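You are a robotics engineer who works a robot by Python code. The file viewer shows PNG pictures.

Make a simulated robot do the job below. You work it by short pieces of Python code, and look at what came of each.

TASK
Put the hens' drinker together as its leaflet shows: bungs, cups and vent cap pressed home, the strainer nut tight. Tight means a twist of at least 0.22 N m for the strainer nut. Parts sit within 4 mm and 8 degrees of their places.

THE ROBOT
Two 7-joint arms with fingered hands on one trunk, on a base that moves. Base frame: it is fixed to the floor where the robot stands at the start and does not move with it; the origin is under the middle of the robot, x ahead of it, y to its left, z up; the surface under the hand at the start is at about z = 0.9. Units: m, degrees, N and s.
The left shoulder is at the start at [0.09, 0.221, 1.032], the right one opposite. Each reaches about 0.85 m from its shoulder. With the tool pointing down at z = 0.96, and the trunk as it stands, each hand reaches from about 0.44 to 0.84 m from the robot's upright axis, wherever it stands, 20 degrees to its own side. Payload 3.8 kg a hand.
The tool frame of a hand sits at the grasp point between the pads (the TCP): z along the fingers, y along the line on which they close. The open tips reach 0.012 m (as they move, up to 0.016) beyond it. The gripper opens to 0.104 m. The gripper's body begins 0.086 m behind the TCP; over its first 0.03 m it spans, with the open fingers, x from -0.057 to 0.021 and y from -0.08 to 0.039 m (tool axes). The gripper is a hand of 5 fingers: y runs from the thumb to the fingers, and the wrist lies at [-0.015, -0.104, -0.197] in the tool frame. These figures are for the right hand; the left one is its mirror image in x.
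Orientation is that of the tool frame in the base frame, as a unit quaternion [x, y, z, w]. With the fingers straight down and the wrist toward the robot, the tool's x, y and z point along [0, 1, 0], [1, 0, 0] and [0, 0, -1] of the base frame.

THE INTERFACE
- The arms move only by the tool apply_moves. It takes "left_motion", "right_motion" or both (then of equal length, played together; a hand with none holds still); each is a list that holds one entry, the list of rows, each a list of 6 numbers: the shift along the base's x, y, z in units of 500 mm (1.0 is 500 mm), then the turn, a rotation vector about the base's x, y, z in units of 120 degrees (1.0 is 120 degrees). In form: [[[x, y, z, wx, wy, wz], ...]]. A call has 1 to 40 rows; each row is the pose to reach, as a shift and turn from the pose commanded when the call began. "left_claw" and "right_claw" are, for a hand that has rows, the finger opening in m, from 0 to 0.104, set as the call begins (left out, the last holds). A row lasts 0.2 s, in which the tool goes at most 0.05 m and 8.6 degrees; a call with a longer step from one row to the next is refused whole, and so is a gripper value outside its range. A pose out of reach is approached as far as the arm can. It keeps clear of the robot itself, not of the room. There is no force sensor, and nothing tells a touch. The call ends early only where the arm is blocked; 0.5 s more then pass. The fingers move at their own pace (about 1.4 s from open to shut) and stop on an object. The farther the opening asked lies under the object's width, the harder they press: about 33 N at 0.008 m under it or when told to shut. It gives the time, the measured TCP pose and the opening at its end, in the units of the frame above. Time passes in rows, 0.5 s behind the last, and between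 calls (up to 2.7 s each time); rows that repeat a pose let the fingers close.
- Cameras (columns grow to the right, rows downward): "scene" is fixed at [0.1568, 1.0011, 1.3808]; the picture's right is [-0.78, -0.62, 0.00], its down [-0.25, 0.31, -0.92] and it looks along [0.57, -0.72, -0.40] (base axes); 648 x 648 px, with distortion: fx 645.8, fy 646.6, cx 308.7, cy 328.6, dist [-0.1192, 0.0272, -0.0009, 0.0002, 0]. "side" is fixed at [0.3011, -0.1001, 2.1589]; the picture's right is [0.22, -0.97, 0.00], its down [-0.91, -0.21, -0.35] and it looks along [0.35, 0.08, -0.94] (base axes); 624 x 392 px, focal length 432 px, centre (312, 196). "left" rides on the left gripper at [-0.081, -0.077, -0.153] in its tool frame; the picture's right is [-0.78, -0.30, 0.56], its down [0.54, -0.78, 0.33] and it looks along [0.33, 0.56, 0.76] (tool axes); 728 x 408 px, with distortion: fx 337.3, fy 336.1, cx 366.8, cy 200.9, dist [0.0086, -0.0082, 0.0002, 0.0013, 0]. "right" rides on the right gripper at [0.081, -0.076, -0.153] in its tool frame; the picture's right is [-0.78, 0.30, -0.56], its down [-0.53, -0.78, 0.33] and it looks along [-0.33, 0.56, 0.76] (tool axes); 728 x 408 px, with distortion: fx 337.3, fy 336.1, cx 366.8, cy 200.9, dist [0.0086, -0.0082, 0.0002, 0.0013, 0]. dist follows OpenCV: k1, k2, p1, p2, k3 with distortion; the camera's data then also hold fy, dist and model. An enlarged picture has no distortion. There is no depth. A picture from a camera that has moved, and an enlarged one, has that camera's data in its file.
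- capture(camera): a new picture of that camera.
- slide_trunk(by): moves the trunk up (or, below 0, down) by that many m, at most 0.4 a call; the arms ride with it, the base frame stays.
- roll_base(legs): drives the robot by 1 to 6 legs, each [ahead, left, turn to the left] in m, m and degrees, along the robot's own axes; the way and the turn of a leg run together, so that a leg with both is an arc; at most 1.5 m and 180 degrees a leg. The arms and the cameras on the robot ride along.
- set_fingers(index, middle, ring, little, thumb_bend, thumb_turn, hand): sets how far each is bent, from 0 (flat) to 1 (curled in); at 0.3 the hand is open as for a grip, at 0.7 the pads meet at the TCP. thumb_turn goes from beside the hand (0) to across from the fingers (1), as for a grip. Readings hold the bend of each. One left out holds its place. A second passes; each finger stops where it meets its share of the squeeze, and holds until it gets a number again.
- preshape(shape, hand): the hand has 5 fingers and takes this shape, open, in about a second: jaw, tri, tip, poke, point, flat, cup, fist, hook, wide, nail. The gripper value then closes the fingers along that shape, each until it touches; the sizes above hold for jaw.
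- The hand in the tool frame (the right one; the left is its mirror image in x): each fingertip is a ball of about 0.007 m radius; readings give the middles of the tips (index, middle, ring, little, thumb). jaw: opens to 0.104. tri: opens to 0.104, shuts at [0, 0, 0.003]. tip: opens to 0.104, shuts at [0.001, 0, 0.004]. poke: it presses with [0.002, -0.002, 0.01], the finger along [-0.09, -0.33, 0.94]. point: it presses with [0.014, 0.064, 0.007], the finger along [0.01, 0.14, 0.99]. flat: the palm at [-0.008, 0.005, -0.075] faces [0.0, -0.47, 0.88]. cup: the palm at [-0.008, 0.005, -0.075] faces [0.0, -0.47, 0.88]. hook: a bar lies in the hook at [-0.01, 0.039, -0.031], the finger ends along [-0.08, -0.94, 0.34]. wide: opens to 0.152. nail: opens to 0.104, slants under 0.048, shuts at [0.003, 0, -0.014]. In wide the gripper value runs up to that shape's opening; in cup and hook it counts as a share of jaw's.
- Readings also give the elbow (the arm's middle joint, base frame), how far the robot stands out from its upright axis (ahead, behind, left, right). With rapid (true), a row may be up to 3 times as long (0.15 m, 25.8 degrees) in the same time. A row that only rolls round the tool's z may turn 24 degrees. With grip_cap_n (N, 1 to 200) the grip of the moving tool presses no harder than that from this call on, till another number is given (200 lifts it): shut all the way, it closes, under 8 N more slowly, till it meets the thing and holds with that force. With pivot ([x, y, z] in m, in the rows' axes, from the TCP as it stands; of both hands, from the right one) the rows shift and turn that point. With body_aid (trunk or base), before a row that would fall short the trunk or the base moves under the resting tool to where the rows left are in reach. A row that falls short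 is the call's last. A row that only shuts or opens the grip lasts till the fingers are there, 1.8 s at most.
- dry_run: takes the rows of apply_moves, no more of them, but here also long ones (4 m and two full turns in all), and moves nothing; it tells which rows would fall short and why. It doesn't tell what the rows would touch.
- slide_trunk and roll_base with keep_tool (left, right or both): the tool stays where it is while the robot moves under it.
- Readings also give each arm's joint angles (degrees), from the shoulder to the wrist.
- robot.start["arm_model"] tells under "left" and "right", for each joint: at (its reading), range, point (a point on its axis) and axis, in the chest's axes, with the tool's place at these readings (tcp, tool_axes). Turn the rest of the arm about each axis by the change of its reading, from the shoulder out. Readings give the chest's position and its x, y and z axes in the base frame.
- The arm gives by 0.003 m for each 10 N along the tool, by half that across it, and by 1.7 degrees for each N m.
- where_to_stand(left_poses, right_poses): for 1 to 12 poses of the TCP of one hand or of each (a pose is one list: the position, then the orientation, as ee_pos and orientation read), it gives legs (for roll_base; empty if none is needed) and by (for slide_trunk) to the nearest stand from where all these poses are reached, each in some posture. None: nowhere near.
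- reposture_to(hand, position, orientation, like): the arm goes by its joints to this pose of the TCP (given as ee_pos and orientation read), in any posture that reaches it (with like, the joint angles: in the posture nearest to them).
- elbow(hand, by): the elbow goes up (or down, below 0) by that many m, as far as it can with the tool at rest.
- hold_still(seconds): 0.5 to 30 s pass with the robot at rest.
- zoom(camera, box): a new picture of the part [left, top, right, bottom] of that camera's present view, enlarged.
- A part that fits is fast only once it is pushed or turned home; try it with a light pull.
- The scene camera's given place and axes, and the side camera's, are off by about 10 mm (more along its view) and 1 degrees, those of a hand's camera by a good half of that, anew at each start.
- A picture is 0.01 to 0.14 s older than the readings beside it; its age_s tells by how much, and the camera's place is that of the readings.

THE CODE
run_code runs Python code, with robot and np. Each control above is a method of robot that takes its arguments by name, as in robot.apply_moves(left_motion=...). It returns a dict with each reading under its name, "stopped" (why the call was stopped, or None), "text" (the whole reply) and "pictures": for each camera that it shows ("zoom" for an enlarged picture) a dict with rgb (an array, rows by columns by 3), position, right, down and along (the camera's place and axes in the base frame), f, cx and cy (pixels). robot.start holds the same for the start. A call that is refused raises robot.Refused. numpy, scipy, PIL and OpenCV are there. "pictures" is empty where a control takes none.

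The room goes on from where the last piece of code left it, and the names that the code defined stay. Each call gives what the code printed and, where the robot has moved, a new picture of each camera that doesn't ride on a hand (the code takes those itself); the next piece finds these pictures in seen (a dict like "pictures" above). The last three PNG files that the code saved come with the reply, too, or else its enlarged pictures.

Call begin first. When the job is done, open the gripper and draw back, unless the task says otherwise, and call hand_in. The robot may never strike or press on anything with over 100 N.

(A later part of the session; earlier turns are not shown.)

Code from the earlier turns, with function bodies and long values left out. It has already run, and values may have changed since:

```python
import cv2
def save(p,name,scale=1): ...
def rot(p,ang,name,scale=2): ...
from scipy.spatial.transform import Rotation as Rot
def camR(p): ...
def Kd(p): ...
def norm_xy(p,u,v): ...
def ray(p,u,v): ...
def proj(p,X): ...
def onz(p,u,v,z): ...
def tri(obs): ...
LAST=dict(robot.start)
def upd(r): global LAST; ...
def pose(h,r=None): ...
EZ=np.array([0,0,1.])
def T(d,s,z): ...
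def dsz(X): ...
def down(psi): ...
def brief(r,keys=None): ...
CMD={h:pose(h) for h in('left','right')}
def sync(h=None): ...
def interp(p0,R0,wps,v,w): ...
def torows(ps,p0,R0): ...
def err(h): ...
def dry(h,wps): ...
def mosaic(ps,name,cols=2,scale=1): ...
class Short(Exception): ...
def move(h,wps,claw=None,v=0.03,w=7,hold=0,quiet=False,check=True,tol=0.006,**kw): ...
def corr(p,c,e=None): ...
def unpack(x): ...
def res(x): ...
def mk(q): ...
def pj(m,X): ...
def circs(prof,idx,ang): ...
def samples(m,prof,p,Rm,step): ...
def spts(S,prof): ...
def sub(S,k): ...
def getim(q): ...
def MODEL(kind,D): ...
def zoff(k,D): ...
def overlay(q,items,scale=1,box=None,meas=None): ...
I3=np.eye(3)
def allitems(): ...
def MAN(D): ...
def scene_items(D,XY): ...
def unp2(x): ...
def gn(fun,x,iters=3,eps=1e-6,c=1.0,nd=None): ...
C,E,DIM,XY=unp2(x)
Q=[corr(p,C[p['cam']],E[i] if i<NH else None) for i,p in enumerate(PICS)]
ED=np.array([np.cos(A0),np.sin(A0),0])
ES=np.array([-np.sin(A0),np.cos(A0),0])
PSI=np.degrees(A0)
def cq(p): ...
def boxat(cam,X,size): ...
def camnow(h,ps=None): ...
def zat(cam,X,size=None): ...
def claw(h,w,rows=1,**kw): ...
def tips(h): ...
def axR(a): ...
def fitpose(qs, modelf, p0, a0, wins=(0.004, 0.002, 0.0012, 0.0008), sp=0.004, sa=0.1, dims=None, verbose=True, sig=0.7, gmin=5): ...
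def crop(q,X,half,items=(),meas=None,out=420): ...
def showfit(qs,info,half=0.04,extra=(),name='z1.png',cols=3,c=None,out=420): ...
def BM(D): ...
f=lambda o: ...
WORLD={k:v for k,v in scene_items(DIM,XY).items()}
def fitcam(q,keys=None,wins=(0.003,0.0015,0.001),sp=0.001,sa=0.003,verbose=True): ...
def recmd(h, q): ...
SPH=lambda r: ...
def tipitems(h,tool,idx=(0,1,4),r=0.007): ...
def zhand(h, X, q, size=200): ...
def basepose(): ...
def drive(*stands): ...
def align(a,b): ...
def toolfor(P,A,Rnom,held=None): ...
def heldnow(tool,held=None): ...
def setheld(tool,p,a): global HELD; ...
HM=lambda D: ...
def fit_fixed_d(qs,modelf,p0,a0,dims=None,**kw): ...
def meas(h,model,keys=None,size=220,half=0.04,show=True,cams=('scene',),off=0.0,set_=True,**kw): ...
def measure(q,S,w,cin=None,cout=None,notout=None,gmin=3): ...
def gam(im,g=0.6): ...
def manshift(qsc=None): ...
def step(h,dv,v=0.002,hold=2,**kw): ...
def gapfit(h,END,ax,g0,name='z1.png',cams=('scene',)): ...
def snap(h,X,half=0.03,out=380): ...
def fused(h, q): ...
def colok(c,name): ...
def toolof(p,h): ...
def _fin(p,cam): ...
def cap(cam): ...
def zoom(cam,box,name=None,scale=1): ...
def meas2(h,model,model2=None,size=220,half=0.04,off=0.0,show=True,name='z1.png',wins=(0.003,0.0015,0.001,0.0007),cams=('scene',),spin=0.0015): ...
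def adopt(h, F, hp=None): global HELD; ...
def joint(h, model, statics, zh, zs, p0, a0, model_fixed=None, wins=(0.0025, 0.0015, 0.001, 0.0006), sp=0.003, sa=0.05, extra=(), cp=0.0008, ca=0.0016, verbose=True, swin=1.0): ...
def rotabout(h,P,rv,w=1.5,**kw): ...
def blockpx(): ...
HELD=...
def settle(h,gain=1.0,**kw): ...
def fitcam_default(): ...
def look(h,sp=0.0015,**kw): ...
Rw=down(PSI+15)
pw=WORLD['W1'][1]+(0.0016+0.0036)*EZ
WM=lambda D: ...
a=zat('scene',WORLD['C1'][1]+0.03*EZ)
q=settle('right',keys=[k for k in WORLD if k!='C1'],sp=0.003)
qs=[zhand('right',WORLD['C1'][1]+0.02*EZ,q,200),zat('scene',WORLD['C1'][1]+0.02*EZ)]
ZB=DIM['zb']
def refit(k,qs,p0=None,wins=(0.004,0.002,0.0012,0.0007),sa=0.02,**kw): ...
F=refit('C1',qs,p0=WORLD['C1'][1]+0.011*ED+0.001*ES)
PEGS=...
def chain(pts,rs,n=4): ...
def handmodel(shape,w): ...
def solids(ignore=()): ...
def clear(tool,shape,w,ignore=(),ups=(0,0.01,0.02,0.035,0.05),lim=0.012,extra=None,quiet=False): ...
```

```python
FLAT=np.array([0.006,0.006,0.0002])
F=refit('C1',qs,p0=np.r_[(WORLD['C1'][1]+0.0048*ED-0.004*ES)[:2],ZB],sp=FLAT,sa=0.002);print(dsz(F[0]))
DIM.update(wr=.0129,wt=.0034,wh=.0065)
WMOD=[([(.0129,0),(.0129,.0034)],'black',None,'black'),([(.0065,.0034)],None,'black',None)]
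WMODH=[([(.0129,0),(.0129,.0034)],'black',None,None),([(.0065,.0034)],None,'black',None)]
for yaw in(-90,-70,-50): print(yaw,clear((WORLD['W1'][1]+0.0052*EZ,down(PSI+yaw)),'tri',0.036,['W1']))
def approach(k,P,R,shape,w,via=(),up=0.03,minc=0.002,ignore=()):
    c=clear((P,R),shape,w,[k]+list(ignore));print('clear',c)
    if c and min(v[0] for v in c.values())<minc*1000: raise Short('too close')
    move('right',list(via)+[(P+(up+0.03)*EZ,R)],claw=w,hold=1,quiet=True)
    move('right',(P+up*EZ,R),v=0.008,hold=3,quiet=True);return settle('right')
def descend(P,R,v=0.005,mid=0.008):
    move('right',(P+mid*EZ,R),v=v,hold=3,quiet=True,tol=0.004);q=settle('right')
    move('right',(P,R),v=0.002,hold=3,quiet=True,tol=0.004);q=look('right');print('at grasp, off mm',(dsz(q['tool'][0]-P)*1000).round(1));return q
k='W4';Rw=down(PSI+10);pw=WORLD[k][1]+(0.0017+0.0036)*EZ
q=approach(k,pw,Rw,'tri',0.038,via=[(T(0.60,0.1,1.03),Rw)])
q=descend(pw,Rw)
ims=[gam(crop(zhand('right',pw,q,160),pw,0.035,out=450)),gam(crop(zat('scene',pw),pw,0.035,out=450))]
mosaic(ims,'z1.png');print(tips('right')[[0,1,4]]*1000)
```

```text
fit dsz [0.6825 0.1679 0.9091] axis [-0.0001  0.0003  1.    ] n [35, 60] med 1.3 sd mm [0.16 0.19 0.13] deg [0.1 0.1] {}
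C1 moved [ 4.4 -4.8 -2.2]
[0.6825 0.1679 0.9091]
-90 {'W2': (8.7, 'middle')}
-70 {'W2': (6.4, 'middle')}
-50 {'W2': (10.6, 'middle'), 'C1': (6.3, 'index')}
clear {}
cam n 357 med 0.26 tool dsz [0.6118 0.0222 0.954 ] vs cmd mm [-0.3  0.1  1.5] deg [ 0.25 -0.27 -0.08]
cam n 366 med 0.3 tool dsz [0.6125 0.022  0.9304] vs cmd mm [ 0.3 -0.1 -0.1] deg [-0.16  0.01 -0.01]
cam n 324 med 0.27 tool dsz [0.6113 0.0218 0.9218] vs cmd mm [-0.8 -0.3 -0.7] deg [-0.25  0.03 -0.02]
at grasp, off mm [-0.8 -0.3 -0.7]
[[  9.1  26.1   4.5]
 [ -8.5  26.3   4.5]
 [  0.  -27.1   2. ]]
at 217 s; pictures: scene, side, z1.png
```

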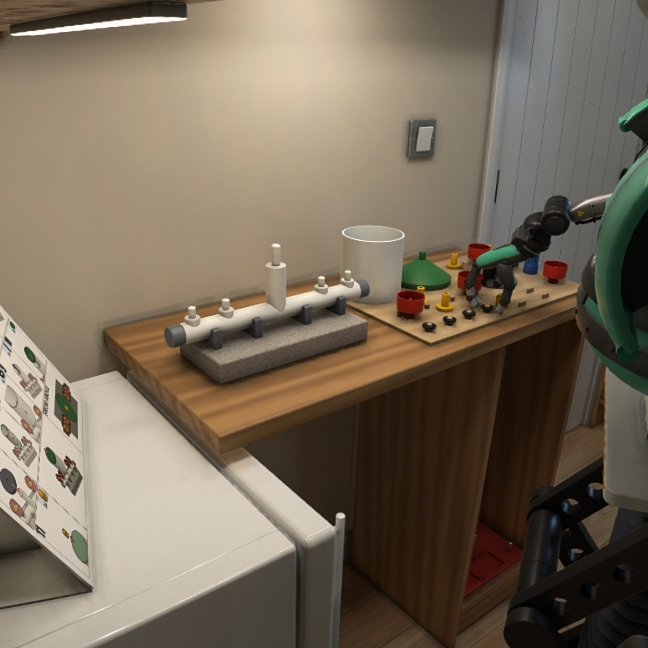

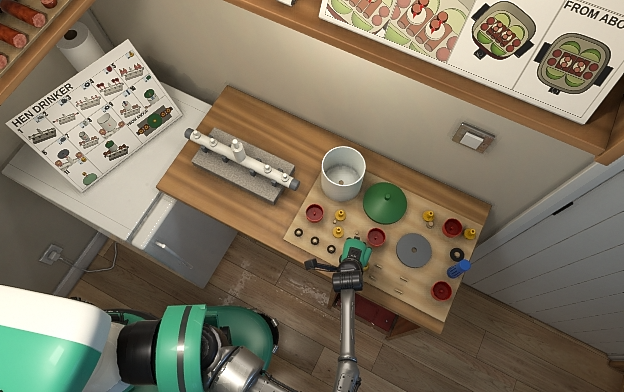

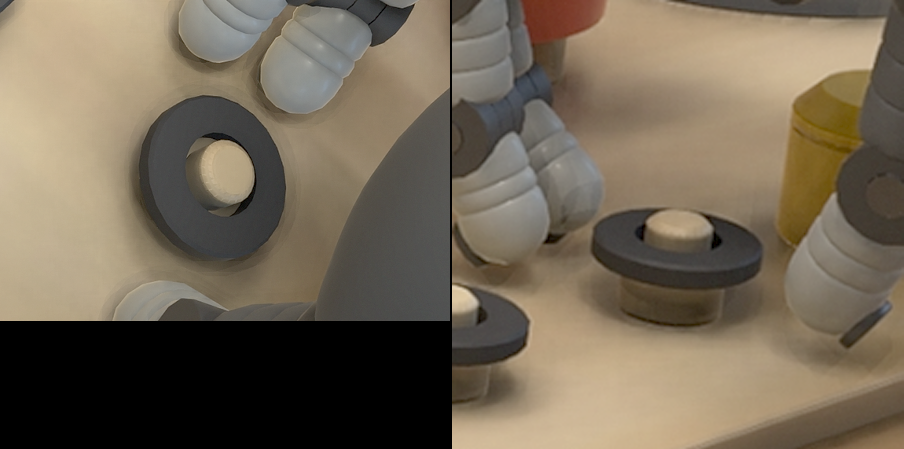

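```python
def grip(capn,rows=8):
    claw('right',0.0,rows=rows,grip_cap_n=capn);print('width',LAST['right_gripper_width'],(tips('right')[[0,1,4]]*1000).round(1).tolist())
def jmeas(model,statics=(),size=200,half=0.035,off=0.0,name='z1.png',cams=('scene',),model_fixed=None,full=True,guess=None,show=True,zc=None,out=450,**kw):
    global HELD
    h='right';zf=cq(cap(h));p,a=guess or heldnow(zf['tool'])
    zh=[cq(zoom(h,boxat(h,p+(off if zc is None else zc)*a,size)))]+([zf] if full else []);zs=[zat(c,p+off*a) for c in cams]
    st=[WORLD[k] for k in (statics or WORLD)]
    J,hp=joint(h,model,st,zh,zs,p,a,model_fixed=model_fixed,cp=0.0015,**kw)
    if show:
        qs=J[2]['qs'];qs=[qs[0]]+qs[len(zh):]
        mosaic([gam(i,0.7) for i in showfit(qs,J[2],half,[s+((255,0,0),) for s in st],name=None,c=J[0]+off*J[1],out=out)],name,cols=len(qs))
    return J,hp
def adoptJ(J,hp):
    global HELD
    HELD=hp;CMD['right']=J[2]['tool']
grip(8)
step('right',0.012*EZ,v=0.003,quiet=True);step('right',0.03*EZ,v=0.008,hold=3)
del WORLD[k]
HELD=dict(p=np.array([0,0.0005,0.0053]),a=np.array([0,0,-1.]))
J,hp=jmeas(WMODH,model_fixed=WMOD,sa=0.1);adoptJ(J,hp)
```

```text
width 0.0163 [[9.0, 15.5, 4.1], [-8.6, 14.9, 4.1], [0.0, -18.1, 2.4]]
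right dsz [0.6117 0.0219 0.9641] err mm [-0.5  0.  -0.4] deg [-0.23  0.25 -0.07] w 0.0163 q [88.5, 128.7, -105.9, 121.0, -111.3, 37.2, -158.8]
joint dsz [0.6112 0.0227 0.9592] axis [0.003 0.021 1.   ] n [147, 55, 67] 463 med 0.38 sd [0.18 0.22 0.14] cam err [-0.1  0.6  0.7] in hand [0.7 0.3 3.8] [ 0.016  0.006 -1.   ]
at 223 s; pictures: scene, side, z1.png
```

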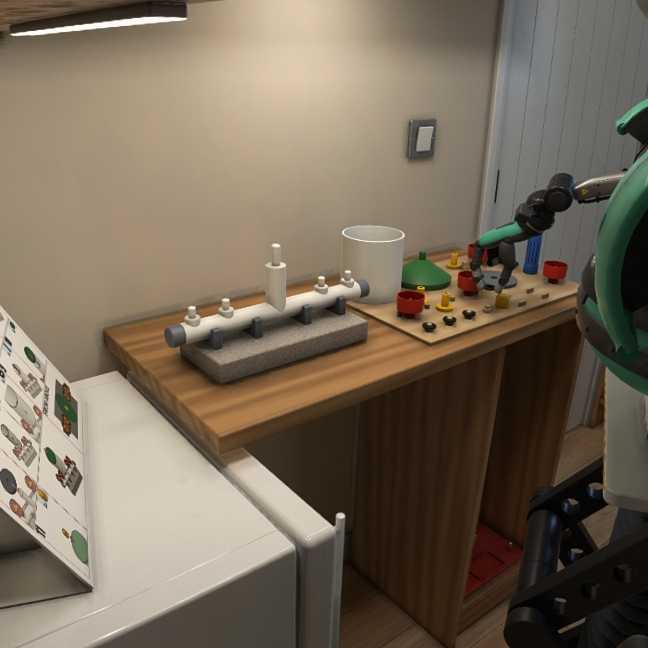

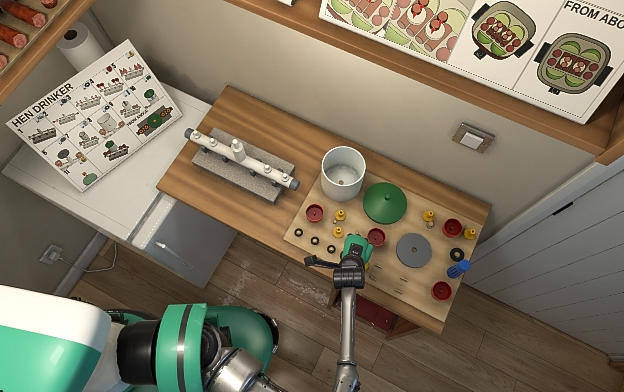

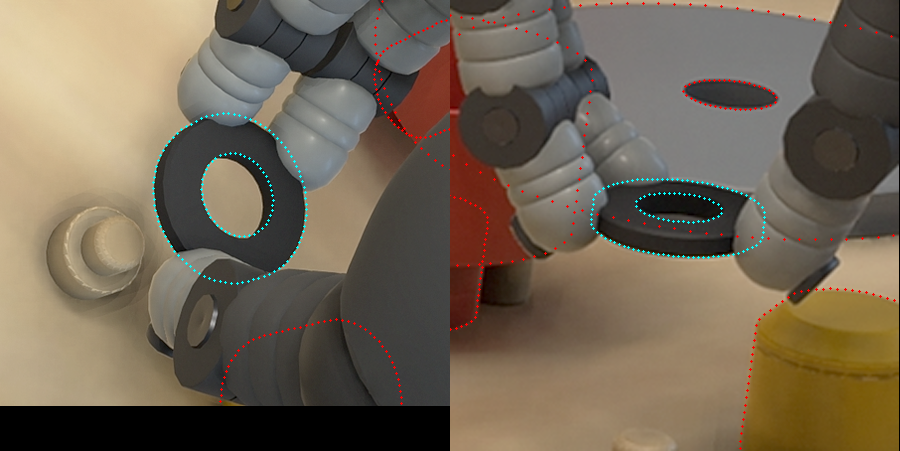

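```python
_colok2=colok
def colok(c,name):
    if name=='light': return c.max(-1)>75
    return _colok2(c,name)
WMODH=[([(.0129,0),(.0129,.0034)],'black',None,None),([(.0065,.0034)],'light','black',None),([(.0065,0)],'light','black',None)]
MANK=['S1','S2','S3','S4','R','P','B1','B2']
def SP(k,z): return np.r_[WORLD[k][1][:2],z]
def servo(P,A,Rn,model,statics,tol=0.0003,n=3,**kw):
    for i in range(n):
        J,hp=jmeas(model,statics,**kw);o=J[0]-P;lat=o-A*(o@A);ang=np.degrees(np.arccos(min(1,J[1]@A)))
        print('   offset mm',(dsz(o)*1000).round(2),'tilt',round(ang,1));adoptJ(J,hp)
        if (np.linalg.norm(lat)<tol and ang<2) or i==n-1: break
        move('right',toolfor(P,A,Rn),v=0.001,w=1,hold=3,quiet=True,tol=0.004)
    return J,np.linalg.norm(lat)
Rn=down(PSI+20);tgt='S1'
tp=toolfor(SP(tgt,1.0145),EZ,Rn)
print(clear(toolfor(SP(tgt,0.9945),EZ,Rn),'tri',0.022))
move('right',[(T(0.60,0.03,1.12),Rw),(T(0.64,0.45,1.15),Rn),(tp[0]+0.1*EZ,tp[1]),(tp[0]+0.025*EZ,tp[1])],hold=1,quiet=True)
move('right',(tp[0]+0.003*EZ,tp[1]),v=0.005,hold=3)
J,hp=jmeas(WMODH,MANK,model_fixed=WMOD,wins=(0.004,0.0025,0.0015,0.001,0.0006),zc=-0.01);print(dsz(J[0]-SP(tgt,1.011))*1000)
```

```text
{'S1': (-0.6, 'thumb'), 'P': (3.8, 'index'), 'B1': (5.6, 'index')}
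right dsz [0.7282 0.6032 1.0238] err mm [2.3 0.5 2.5] deg [ 0.15 -0.12 -0.18] w 0.0164 q [82.2, 24.6, -80.7, 69.3, -131.4, 69.5, -120.5]
joint dsz [0.7282 0.6033 1.0189] axis [-0.006  0.021  1.   ] n [151, 61, 68] 383 med 0.87 sd [0.17 0.15 0.14] cam err [ 1.3  0.6 -1.6] in hand [0.5 0.7 4.2] [ 0.039  0.009 -0.999]
[1.9929 0.4244 7.8529]
at 232 s; pictures: scene, side, z1.png
```

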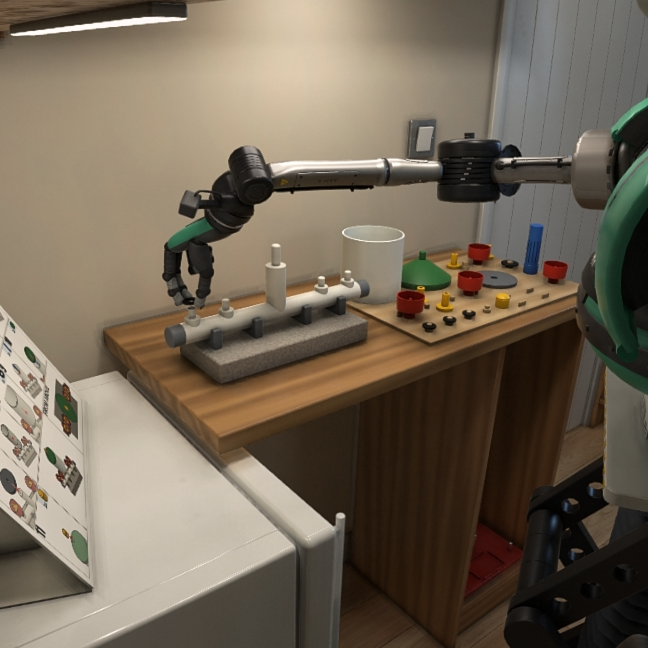

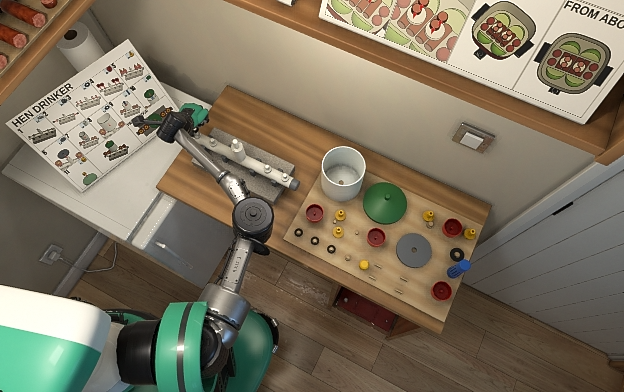

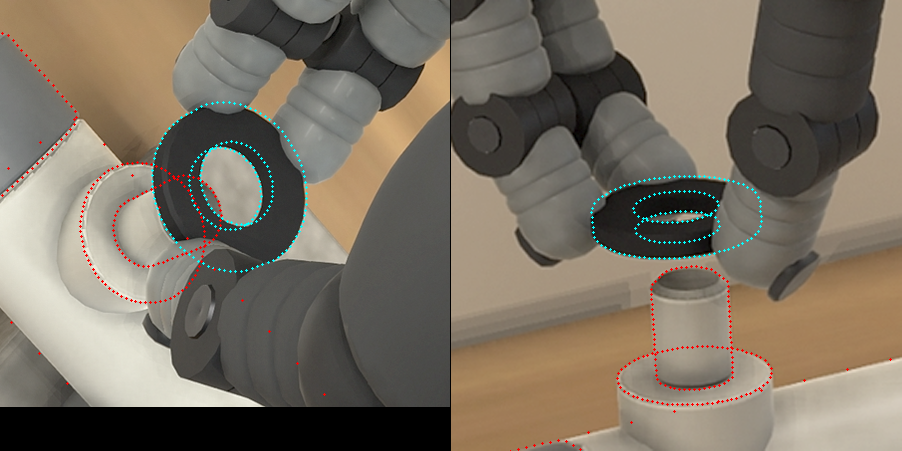

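```python
SHAPE='tri'
def occl(m,tool,uv,held=None):
    hm=np.vstack(list({k:v for k,v in handmodel(LAST['right_shape'],LAST['right_gripper_width']+0.004).items() if k!='cam'}.values()))
    hm=np.vstack([hm,[[0,-0.036,-0.068,0.019],[0,-0.034,-0.08,0.02]]])
    P=tool[0]+tool[1].apply(hm[:,:3]);dep=(P-m['o'])@m['R'][2];k=dep>0.03;c=pj(m,P[k]);r=(hm[k,3]+0.0015)*m['K'][0,0]/dep[k]*1.08
    o=(np.linalg.norm(uv[:,None]-c[None],axis=2)<r[None]).any(1)
    for hull in held or []: o|=np.array([cv2.pointPolygonTest(hull,(float(a),float(b)),True)>-3 for a,b in uv])
    return o
def joint(h,model,statics,zh,zs,p0,a0,model_fixed=None,wins=(0.0025,0.0015,0.001,0.0006),sp=0.003,sa=0.05,cp=0.0008,ca=0.0016,verbose=True,swin=1.0,mask=True):
    R0=axR(a0);x=np.zeros(11);pri=np.r_[[sp]*3,[sa]*2,[cp]*3,[ca]*3];z6=np.zeros(6)
    for z in zh+zs: getim(z)
    def st(x): return p0+x[:3],R0@Rot.from_rotvec([x[3],x[4],0]).as_matrix(),[mk(corr(z,z6,x[5:])) for z in zh]+[mk(z) for z in zs]
    al=zh+zs;tp,tR=zh[0]['tool']
    for wmm in wins:
        p,Rm,ms=st(x);L=[];LS=[];tool=(tp+x[5:8],Rot.from_rotvec(x[8:])*tR)
        for i,(q,m) in enumerate(zip(al,ms)):
            pxmm=q['f']/((p-m['o'])@m['R'][2]);hulls=[]
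            for pc in (model if i<len(zh) or model_fixed is None else model_fixed):
                S=samples(m,pc[0],p,Rm,3)
                if S is None: continue
                if len(pc[0])>1: hulls.append(S['uv'].astype(np.float32))
                S=measure(q,S,max(1.5,wmm*pxmm),*pc[1:4],gmin=4)
                if len(S['a'])>2: L.append((i,spts(S,pc[0]),S,max(0.6,0.00012*pxmm,0.3*wmm*pxmm)))
            if i<len(zh):
                for it in statics:
                    for j,pc in enumerate(it[0]):
                        cpt=it[1]+it[2][:,2]*pc[0][-1][1]
                        S=samples(m,pc[0],it[1],it[2],3)
                        if S is None: continue
                        if mask: S=sub(S,~occl(m,tool,S['uv'],hulls))
                        if len(S['a'])<3: continue
                        px=q['f']/np.linalg.norm(cpt-m['o']);S=measure(q,S,max(1.5,swin*wmm*px),*pc[1:4],gmin=5)
                        if len(S['a'])>2: LS.append((i,spts(S,pc[0])@it[2].T+it[1],S,max(0.6,0.00015*px,0.3*wmm*px)))
        nd=sum(len(l[1]) for l in L+LS)
        def fun(x):
            p,Rm,ms=st(x)
            o=[((pj(ms[i],P@Rm.T+p)-S['m'])*S['n']).sum(1)/s for i,P,S,s in L]+[((pj(ms[i],P)-S['m'])*S['n']).sum(1)/s for i,P,S,s in LS]
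            return np.concatenate(o+[3*x/pri])
        x,Hh=gn(fun,x,2,nd=nd)
    p,Rm,ms=st(x);sd=np.sqrt(np.diag(np.linalg.inv(Hh)))*3;r=fun(x)[:nd];n1=sum(len(l[1]) for l in L)
    tool=(tp+x[5:8],Rot.from_rotvec(x[8:])*tR);zc=[dict(corr(z,z6,x[5:]),tool=tool) for z in zh]
    hp=dict(p=tool[1].inv().apply(p-tool[0]),a=tool[1].inv().apply(Rm[:,2]))
    if verbose: print('J',dsz(p),dsz(Rm[:,2]).round(3),'n',[sum(len(l[1]) for l in L if l[0]==i) for i in range(len(al))],nd-n1,'med',np.median(np.abs(r[:n1])).round(2),np.median(np.abs(r[n1:])).round(2) if nd>n1 else None,'sd',(sd[:3]*1000).round(2),'cam',(dsz(x[5:8])*1000).round(1),'inh',(hp['p']*1000).round(1),hp['a'].round(3))
    return (p,Rm[:,2],dict(model=model,p=p,R=Rm,qs=zc+zs,tool=tool)),hp
for k_ in('S1','S2','S3','S4'):
    WORLD[k_]=([([(.0058,.9945),(.0058,1.0095),(.0043,1.011)],'white',None,None),([(.012,.9945-.0005)],'white',None,None)],)+WORLD[k_][1:]
adoptJ(J,hp)
move('right',toolfor(SP(tgt,1.014),EZ,Rn),v=0.002,w=1,hold=3,quiet=True)
J,e=servo(SP(tgt,1.014),EZ,Rn,WMODH,MANK,model_fixed=WMOD,zc=-0.01)
```

```text
J [0.7268 0.603  1.0145] [0.009 0.001 1.   ] n [148, 56, 54] 225 med 0.74 1.06 sd [0.2  0.2  0.16] cam [ 0.5  0.5 -0.8] inh [0.6 0.6 4. ] [ 0.039  0.016 -0.999]
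   offset mm [0.58 0.09 0.49] tilt 0.5
J [0.7266 0.6026 1.0135] [0.017 0.001 1.   ] n [153, 62, 54] 233 med 0.81 0.87 sd [0.2  0.2  0.17] cam [ 0.5  0.3 -0.1] inh [0.5 0.6 4.3] [ 0.035  0.024 -0.999]
   offset mm [ 0.37 -0.34 -0.52] tilt 1.0
J [0.7252 0.6029 1.0145] [-0.015 -0.05   0.999] n [145, 58, 59] 222 med 0.68 0.91 sd [0.2  0.19 0.15] cam [ 1.9 -0.1 -0.2] inh [0.2 0.3 4.3] [-0.005 -0.    -1.   ]
   offset mm [-0.97 -0.    0.53] tilt 3.0
at 235 s; pictures: scene, side, z1.png
```

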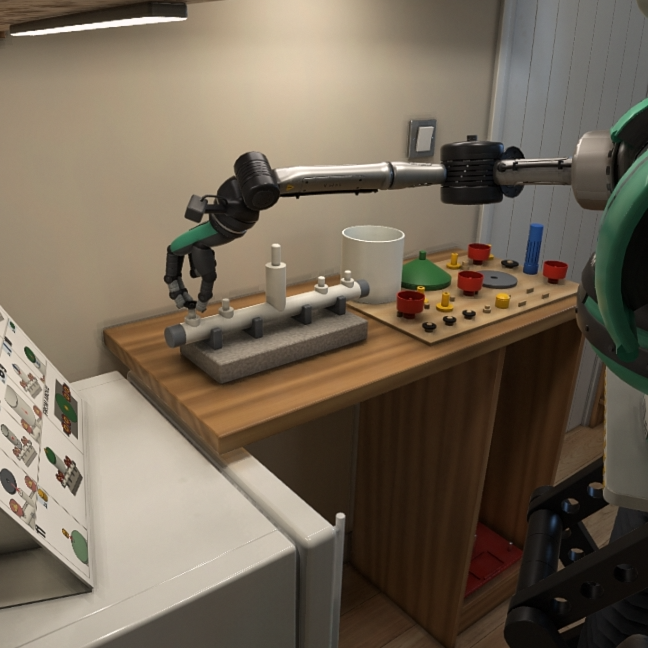

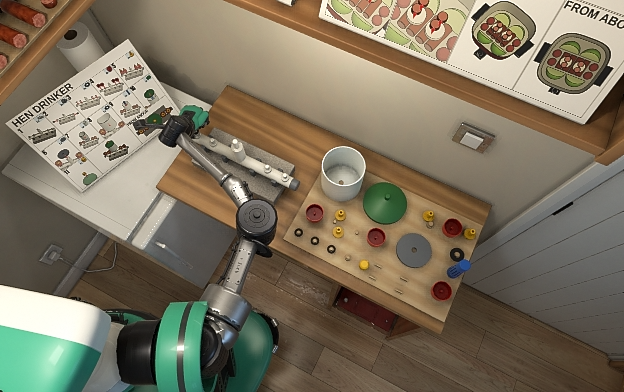

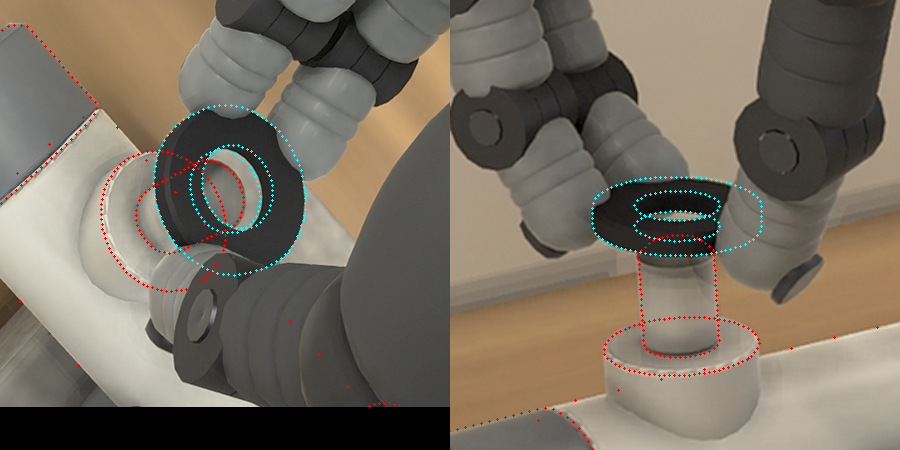

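```python
def place_pose(P,R): return np.array(P)-R.apply(HELD['p']),R
def servo(P,A,model,statics,tol=0.0004,n=3,gain=0.8,**kw):
    for i in range(n):
        J,hp=jmeas(model,statics,**kw);o=J[0]-P;lat=o-A*(o@A);ang=np.degrees(np.arccos(min(1,J[1]@A)))
        print('   offset mm',(dsz(o)*1000).round(2),'tilt',round(ang,1));adoptJ(J,hp)
        if np.linalg.norm(lat)<tol or i==n-1: break
        step('right',-gain*lat-(o-lat),v=0.001,hold=3,quiet=True,tol=0.005)
    return J,np.linalg.norm(lat)
HELD['a']=np.array([0.018,0.006,-1.]);HELD['a']/=np.linalg.norm(HELD['a'])
move('right',toolfor(SP(tgt,1.0138),EZ,Rn),v=0.002,w=1,hold=3,quiet=True)
J,e=servo(SP(tgt,1.0138),EZ,WMODH,MANK,model_fixed=WMOD,zc=-0.01,sa=0.015,show=False)
o=J[0]-SP(tgt,1.0138);o[2]=0
step('right',-0.6*o-0.008*EZ,v=0.001,hold=3,tol=0.005)
J,hp=jmeas(WMODH,MANK,model_fixed=WMOD,zc=-0.005,sa=0.08);print(dsz(J[0]-SP(tgt,1.011))*1000)
```

```text
J [0.7265 0.6034 1.0136] [ 0.004 -0.007  1.   ] n [146, 58, 56] 189 med 0.85 0.79 sd [0.2  0.18 0.16] cam [1.6 0.2 0.2] inh [0. 1. 5.] [ 0.013  0.004 -1.   ]
   offset mm [ 0.26  0.47 -0.2 ] tilt 0.5
J [0.7266 0.6029 1.0134] [ 0.001 -0.008  1.   ] n [145, 60, 54] 225 med 0.65 1.22 sd [0.19 0.19 0.16] cam [ 1.9 -0.3 -0.5] inh [0.2 0.7 4.5] [ 0.013  0.001 -1.   ]
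   offset mm [ 0.44 -0.04 -0.37] tilt 0.5
J [0.7262 0.6016 1.0141] [ 0.006 -0.01   1.   ] n [142, 58, 54] 241 med 0.57 1.04 sd [0.19 0.19 0.16] cam [ 1.2 -0.1 -0.1] inh [0.3 0.2 3.4] [ 0.008  0.006 -1.   ]
   offset mm [ 0.   -1.29  0.31] tilt 0.7
right dsz [0.7255 0.6027 1.011 ] err mm [-0.5  0.9  1.5] deg [0.01 0.01 0.06] w 0.0168 q [81.3, 24.5, -81.3, 69.2, -131.9, 68.6, -119.7]
J [0.7261 0.6027 1.0065] [0.045 0.009 0.999] n [142, 58, 61] 185 med 0.65 0.76 sd [0.2  0.21 0.16] cam [ 0.9  1.  -0.2] inh [-0.4  0.8  5.1] [ 0.011  0.05  -0.999]
[-0.0881 -0.2445 -4.4935]
at 241 s; pictures: scene, side, z1.png
```

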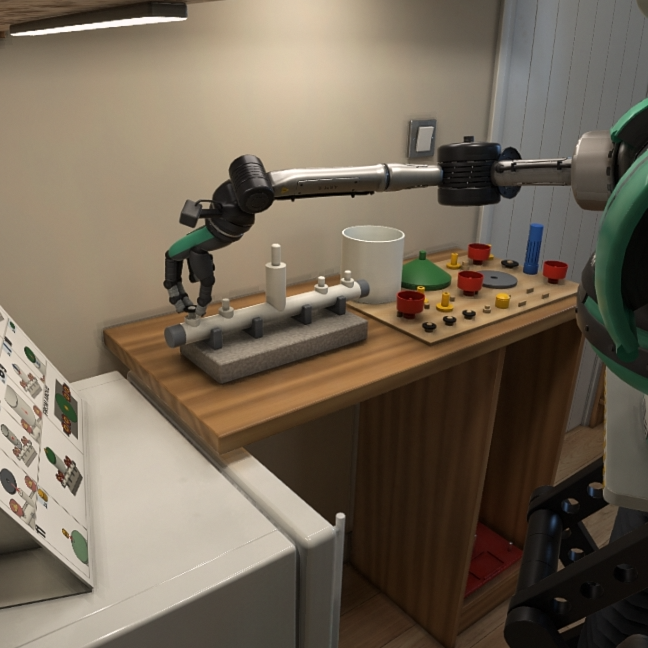

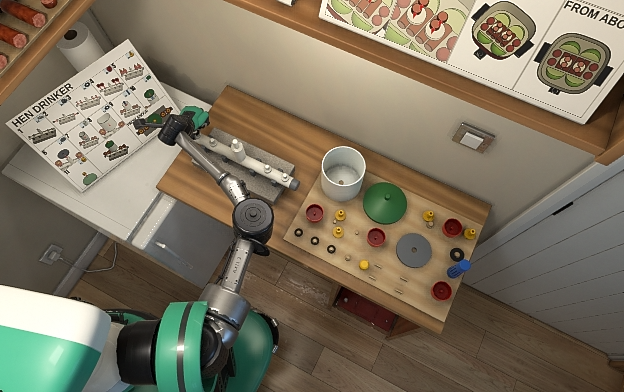

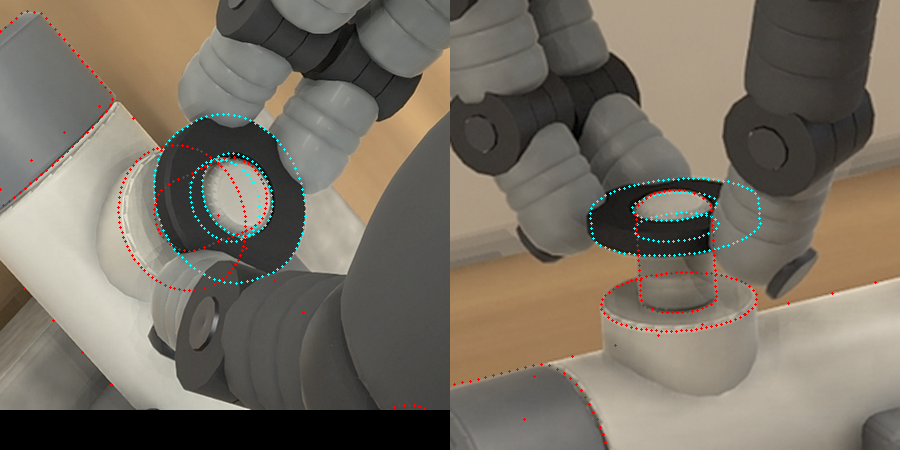

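```python
def finish_washer(tgt,zcur):
    step('right',-(zcur-0.9965)*EZ,v=0.002,hold=2,tol=0.005,quiet=True)
    claw('right',0.038,rows=4)
    step('right',0.04*EZ,v=0.008,quiet=True)
    z=zat('scene',SP(tgt,1.0));F=fitpose([z],WMOD[:1],SP(tgt,0.9945),EZ,sp=np.array([0.0005,0.0005,0.005]),sa=0.1)
    print(tgt,'washer off',(dsz(F[0]-SP(tgt,0.9945))*1000).round(1))
    WORLD['w'+tgt]=(WMOD[:1],F[0],I3);WORLD[tgt]=(WORLD[tgt][0][:1],)+WORLD[tgt][1:]
    return gam(crop(z,SP(tgt,1.0),0.03,out=400),0.7)
save({'rgb':finish_washer(tgt,J[0][2])},'z1.png')
```

```text
fit dsz [0.7263 0.6032 0.9947] axis [ 0.0011 -0.001   1.    ] n [68] med 0.23 sd mm [0.38 0.34 0.22] deg [0.6 0.5] {}
S1 washer off [0.1 0.2 0.2]
at 246 s; pictures: scene, side, z1.png
```

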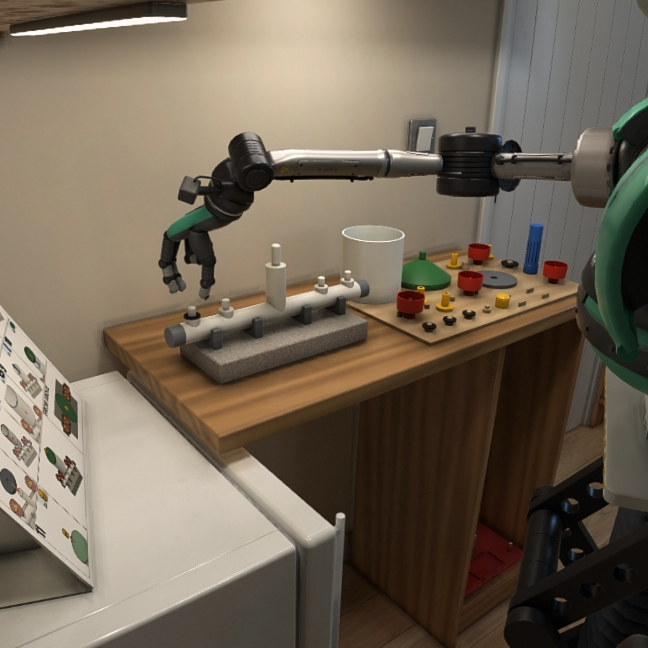

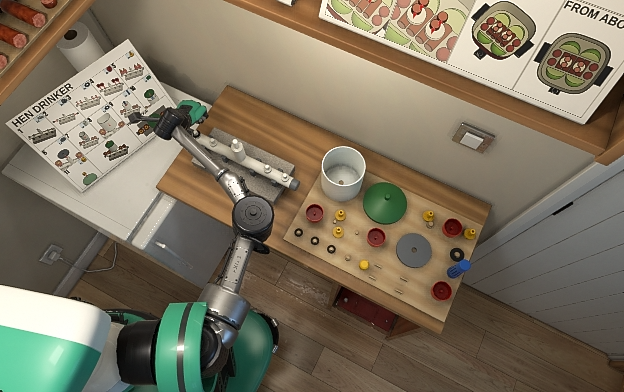

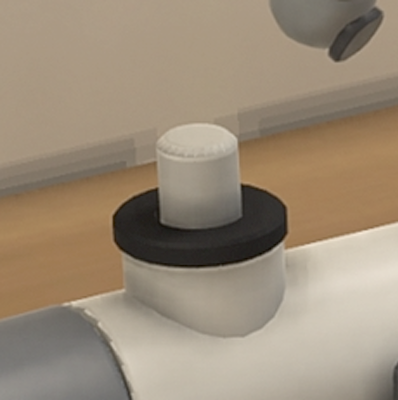

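```python
ZS=1.14
def lift_to(z,v=0.03):
    p,R=CMD['right'];return (np.r_[p[:2],max(z,p[2])],R)
def over(P,R,z=None): return (np.r_[P[:2],z or ZS],R)
def pick_washer(k,yaw):
    global HELD
    R=down(PSI+yaw);pw=WORLD[k][1]+(0.0017+0.0036)*EZ
    q=approach(k,pw,R,'tri',0.038,via=[lift_to(ZS),over(pw,R)])
    q=descend(pw,R)
    if np.linalg.norm(q['tool'][0]-pw)>0.0016: 
        CMD['right']=q['tool'];move('right',(pw,R),v=0.001,hold=3,quiet=True);q=look('right')
        if np.linalg.norm(q['tool'][0]-pw)>0.0022: raise Short('not at grasp')
    grip(8)
    step('right',0.012*EZ,v=0.003,quiet=True);step('right',0.03*EZ,v=0.008,hold=3,quiet=True)
    del WORLD[k]
    HELD=dict(p=np.array([0.0003,0.0005,0.0045]),a=np.array([0,0,-1.]))
    J,hp=jmeas(WMODH,model_fixed=WMOD,sa=0.06,name='z2.png',out=350);adoptJ(J,hp)
    if not 0.012<LAST['right_gripper_width']<0.024 or abs(hp['a'][2])<0.99: raise Short('bad grip')
def put_washer(tgt,yaw):
    Rn=down(PSI+yaw);HELD['a']=HELD['a']*[0.6,0.6,1];HELD['a']/=np.linalg.norm(HELD['a'])
    tp=toolfor(SP(tgt,1.0145),EZ,Rn);print(clear(toolfor(SP(tgt,0.9965),EZ,Rn),'tri',0.038,[tgt]))
    move('right',[lift_to(ZS),over(*tp),(tp[0]+0.025*EZ,tp[1])],hold=1,quiet=True)
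    move('right',(tp[0]+0.002*EZ,tp[1]),v=0.005,hold=3,quiet=True)
    st=[k for k in WORLD if k!='PE']
    J,e=servo(SP(tgt,1.0138),EZ,WMODH,st,model_fixed=WMOD,zc=-0.01,sa=0.015,show=False,tol=0.0005,n=4,wins=(0.0035,0.002,0.001,0.0006))
    o=J[0]-SP(tgt,1.0138);o[2]=0
    if e>0.0013: raise Short('not centred')
    step('right',-0.6*o-(J[0][2]-1.0058)*EZ,v=0.001,hold=3,tol=0.005,quiet=True)
    J,hp=jmeas(WMODH,st,model_fixed=WMOD,zc=-0.005,sa=0.08,name='z3.png',out=350);o=dsz(J[0]-SP(tgt,1.011))*1000;print('threaded?',o)
    if o[2]>-3 or np.hypot(o[0],o[1])>1.2 or J[1][2]<0.99: raise Short('not threaded')
    save({'rgb':finish_washer(tgt,J[0][2])},'z1.png')
pick_washer('W3',0);put_washer('S2',15)
```

```text
clear {'F2': (7.0, 'index')}
cam n 320 med 0.25 tool dsz [0.6108 0.0777 0.9534] vs cmd mm [-1.5  0.5  0.9] deg [-0.08 -0.23  0.22]
cam n 308 med 0.27 tool dsz [0.612  0.0771 0.9296] vs cmd mm [-0.3  0.  -0.9] deg [-0.11 -0.22 -0.27]
cam n 302 med 0.26 tool dsz [0.6126 0.0774 0.9231] vs cmd mm [0.3 0.3 0.6] deg [-0.18  0.48 -0.28]
at grasp, off mm [0.3 0.3 0.6]
width 0.0164 [[9.2, 13.5, 4.7], [-8.9, 15.4, 5.0], [0.1, -18.7, 2.8]]
J [0.613  0.0762 0.9607] [ 0.063 -0.035  0.997] n [56, 25, 17] 348 med 1.14 0.27 sd [0.24 0.36 0.3 ] cam [ 1.2  1.8 -0.4] inh [-0.8  0.5  4.2] [-0.039  0.054 -0.998]
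Traceback (most recent call last):
  File "code67", line 33, in <module>
    pick_washer('W3',0);put_washer('S2',15)
    ~~~~~~~~~~~^^^^^^^^
  File "code67", line 19, in pick_washer
    if not 0.012<LAST['right_gripper_width']<0.024 or abs(hp['a'][2])<0.99: raise Short('bad grip')
                                                                            ^^^^^^^^^^^^^^^^^^^^^^^
Short: bad grip
at 263 s; pictures: scene, side, z2.png
```

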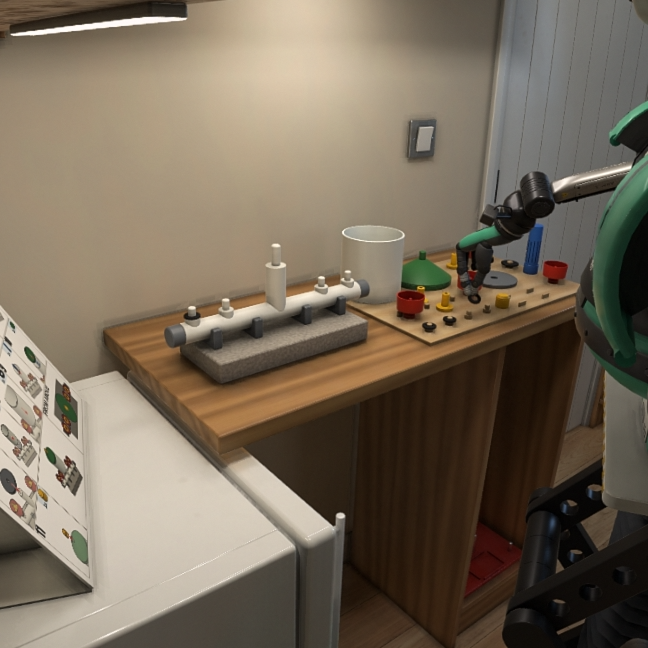

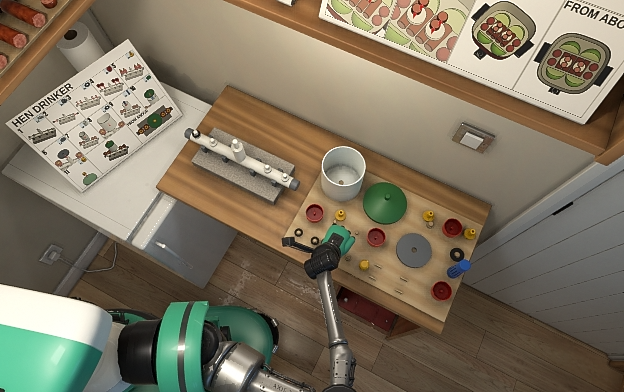

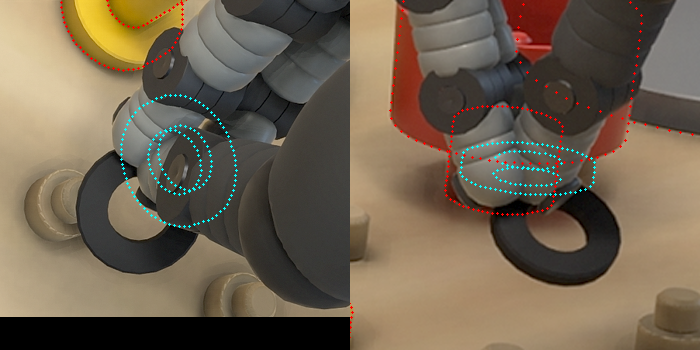

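```python
q=look('right');tool=q['tool'];CMD['right']=tool
zh=zhand('right',tool[0]-0.012*EZ,q,160);zs=zat('scene',tool[0]-0.012*EZ)
mosaic([gam(crop(zh,tool[0]-0.012*EZ,0.03,out=600)),gam(crop(zs,tool[0]-0.012*EZ,0.03,out=600))],'z1.png')
print(LAST['right_gripper_width'],tips('right')[[0,1,4]]*1000)
best=[]
for az in(150,180,210,240):
  for tl in(35,55):
    a=T(np.sin(np.radians(tl))*np.cos(np.radians(az)),np.sin(np.radians(tl))*np.sin(np.radians(az)),np.cos(np.radians(tl)))
    c=tool[0]+T(-0.009,0.0,-0.018)
    F=fitpose([zh,zs],WMODH,c,a,wins=(0.006,0.004,0.002,0.001,0.0006),sp=0.01,sa=0.5,verbose=False)
    best.append((sum(len(m) for m in F[2]['meas']),F))
best.sort(key=lambda t:-t[0]);F=best[0][1];print([b[0] for b in best],dsz(F[0]),dsz(F[1]),dsz(F[0]-tool[0]))
showfit([zh,zs],F[2],0.03,name='z2.png',out=400);
```

```text
cam n 332 med 0.27 tool dsz [0.6125 0.0769 0.9648] vs cmd mm [-0.1 -0.1 -0. ] deg [ 0.07 -0.01  0.02]
0.0001 [[ 9.1  1.2  2.6]
 [-9.6  3.5  4. ]
 [-0.3 -3.2  2.4]]
[279, 277, 277, 276, 276, 237, 209, 187] [0.6054 0.0751 0.95  ] [-0.4181  0.2357  0.8773] [-0.0072 -0.0018 -0.0149]
at 263 s; pictures: z1.png, z2.png
```

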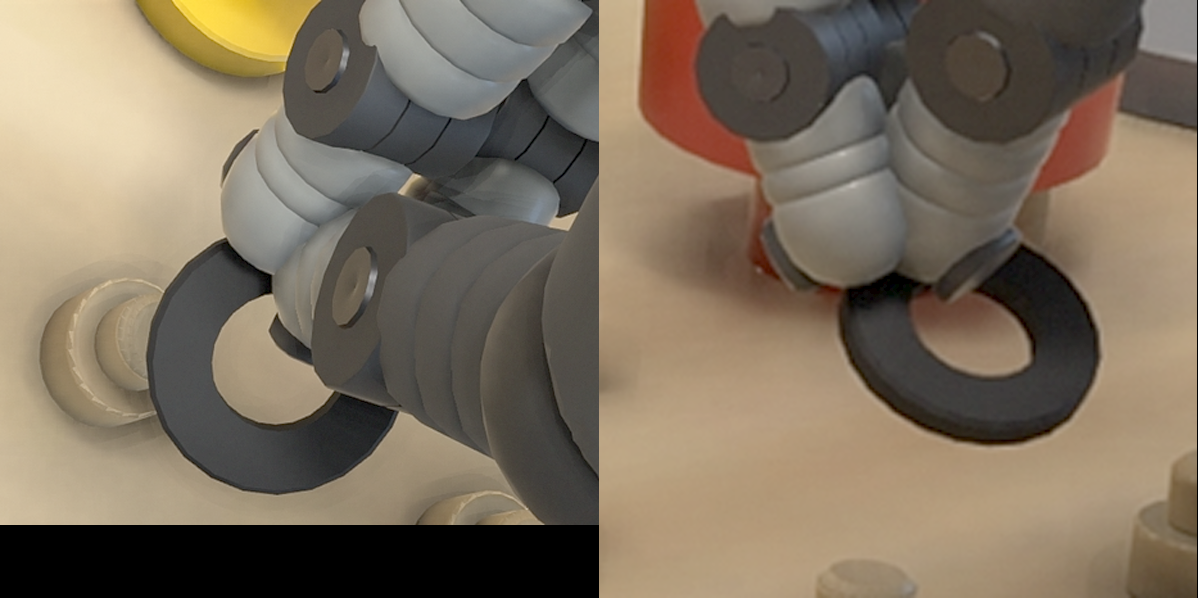

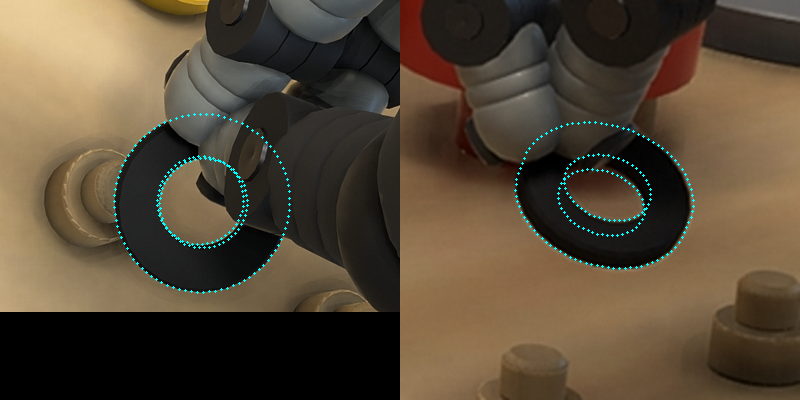

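```python
setheld(tool,F[0],F[1])
PEG4=np.r_[XY['W4'],0.917]
Rv=align(F[1],EZ).as_rotvec();Rn=Rot.from_rotvec(Rv*0.45)*tool[1]
tp=place_pose(PEG4+0.003*EZ,Rn);print(clear(tp,'tri',0.004,lim=0.02))
move('right',place_pose(PEG4+0.03*EZ,Rn),v=0.005,w=1.5,hold=2)
move('right',place_pose(PEG4+0.012*EZ,Rn),v=0.003,hold=3)
J,hp=jmeas(WMODH,None,model_fixed=WMOD,zc=-0.004,sa=0.15,out=500,half=0.03);adoptJ(J,hp);print(dsz(J[0]-PEG4)*1000)
```

```text
in hand mm [-1.7 -7.1 15. ] [ 0.235 -0.425 -0.874]
{'C2': (19.8, 'middle')}
right dsz [0.6229 0.0227 0.9608] err mm [0.9 0.2 0.5] deg [-0.19 -0.3  -0.03] w 0.0001 q [79.8, 120.1, -97.3, 112.4, -97.2, 44.9, -152.9]
right dsz [0.623  0.023  0.9437] err mm [1.  0.5 1.4] deg [-0.35 -0.28 -0.02] w 0.0001 q [80.2, 118.9, -100.3, 111.5, -98.9, 42.5, -151.9]
J [0.6118 0.0227 0.9291] [-0.309  0.124  0.943] n [87, 53, 85] 352 med 0.51 0.3 sd [0.13 0.22 0.16] cam [ 0.2  0.4 -0.4] inh [-1.7 -7.  14.9] [ 0.221 -0.487 -0.845]
[-0.3846  0.6813 12.0825]
at 267 s; pictures: scene, side, z1.png
```

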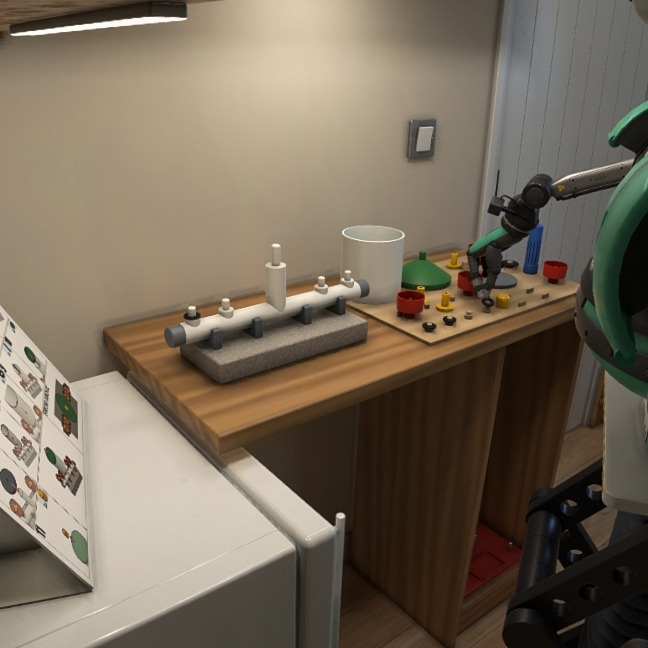

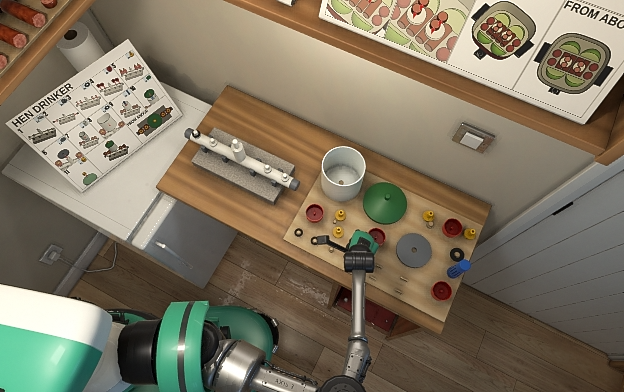

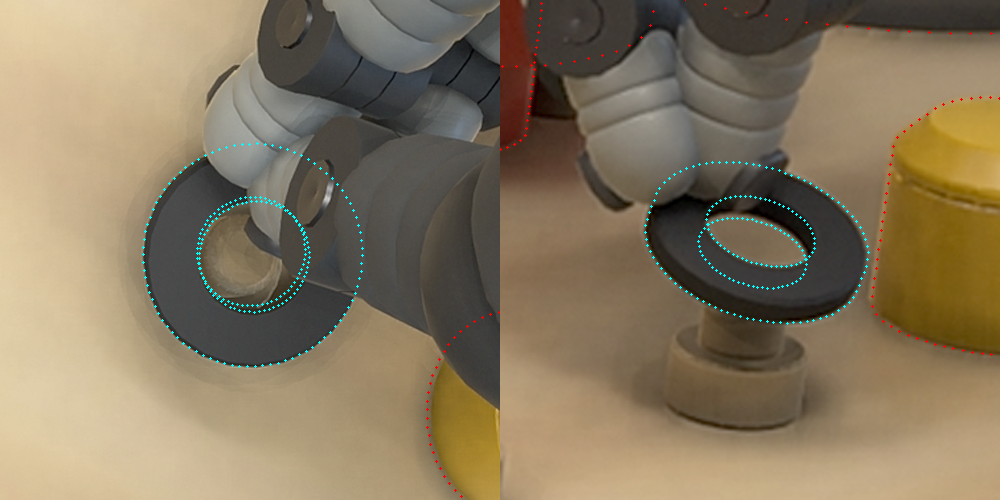

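```python
Rv=align(J[1],EZ).as_rotvec();Rn=Rot.from_rotvec(Rv*0.45)*CMD['right'][1]
print(clear(place_pose(PEG4+0.002*EZ,Rn),'tri',0.012,lim=0.02))
move('right',place_pose(PEG4+0.009*EZ+0.0003*ED,Rn),v=0.002,w=1.5,hold=2,quiet=True)
move('right',place_pose(PEG4+0.002*EZ+0.0003*ED,Rn),v=0.001,hold=3)
J,hp=jmeas(WMODH,None,model_fixed=WMOD,zc=-0.004,sa=0.15,out=400,half=0.03,name='z2.png');o=dsz(J[0]-PEG4)*1000;print(o)
if np.hypot(o[0],o[1])<2 and o[2]<4:
    claw('right',0.008,rows=4)
    a=zat('scene',PEG4)
    step('right',0.03*EZ,v=0.003)
    mosaic([gam(crop(a,PEG4+0.005*EZ,0.03,out=400)),gam(crop(zat('scene',PEG4),PEG4+0.005*EZ,0.03,out=400))],'z1.png')
```

```text
{'C2': (10.3, 'little')}
right dsz [0.6252 0.02   0.9309] err mm [ 0.7 -1.8  0.1] deg [-0.12 -0.01 -0.07] w 0.0001 q [80.3, 113.2, -100.4, 102.6, -86.9, 48.6, -159.8]
J [0.6119 0.0218 0.9196] [-0.191  0.076  0.979] n [78, 56, 77] 401 med 0.49 0.31 sd [0.12 0.18 0.15] cam [-1.5  0.3 -0.4] inh [-1.6 -7.1 14.6] [ 0.227 -0.504 -0.833]
[-0.2188 -0.27    2.6481]
right dsz [0.6243 0.0209 0.9619] err mm [ 0.  -0.7  1.1] deg [-0.12 -0.01 -0.07] w 0.0086 q [80.4, 115.1, -95.7, 104.1, -86.1, 53.3, -159.9]
at 275 s; pictures: scene, side, z2.png, z1.png
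```

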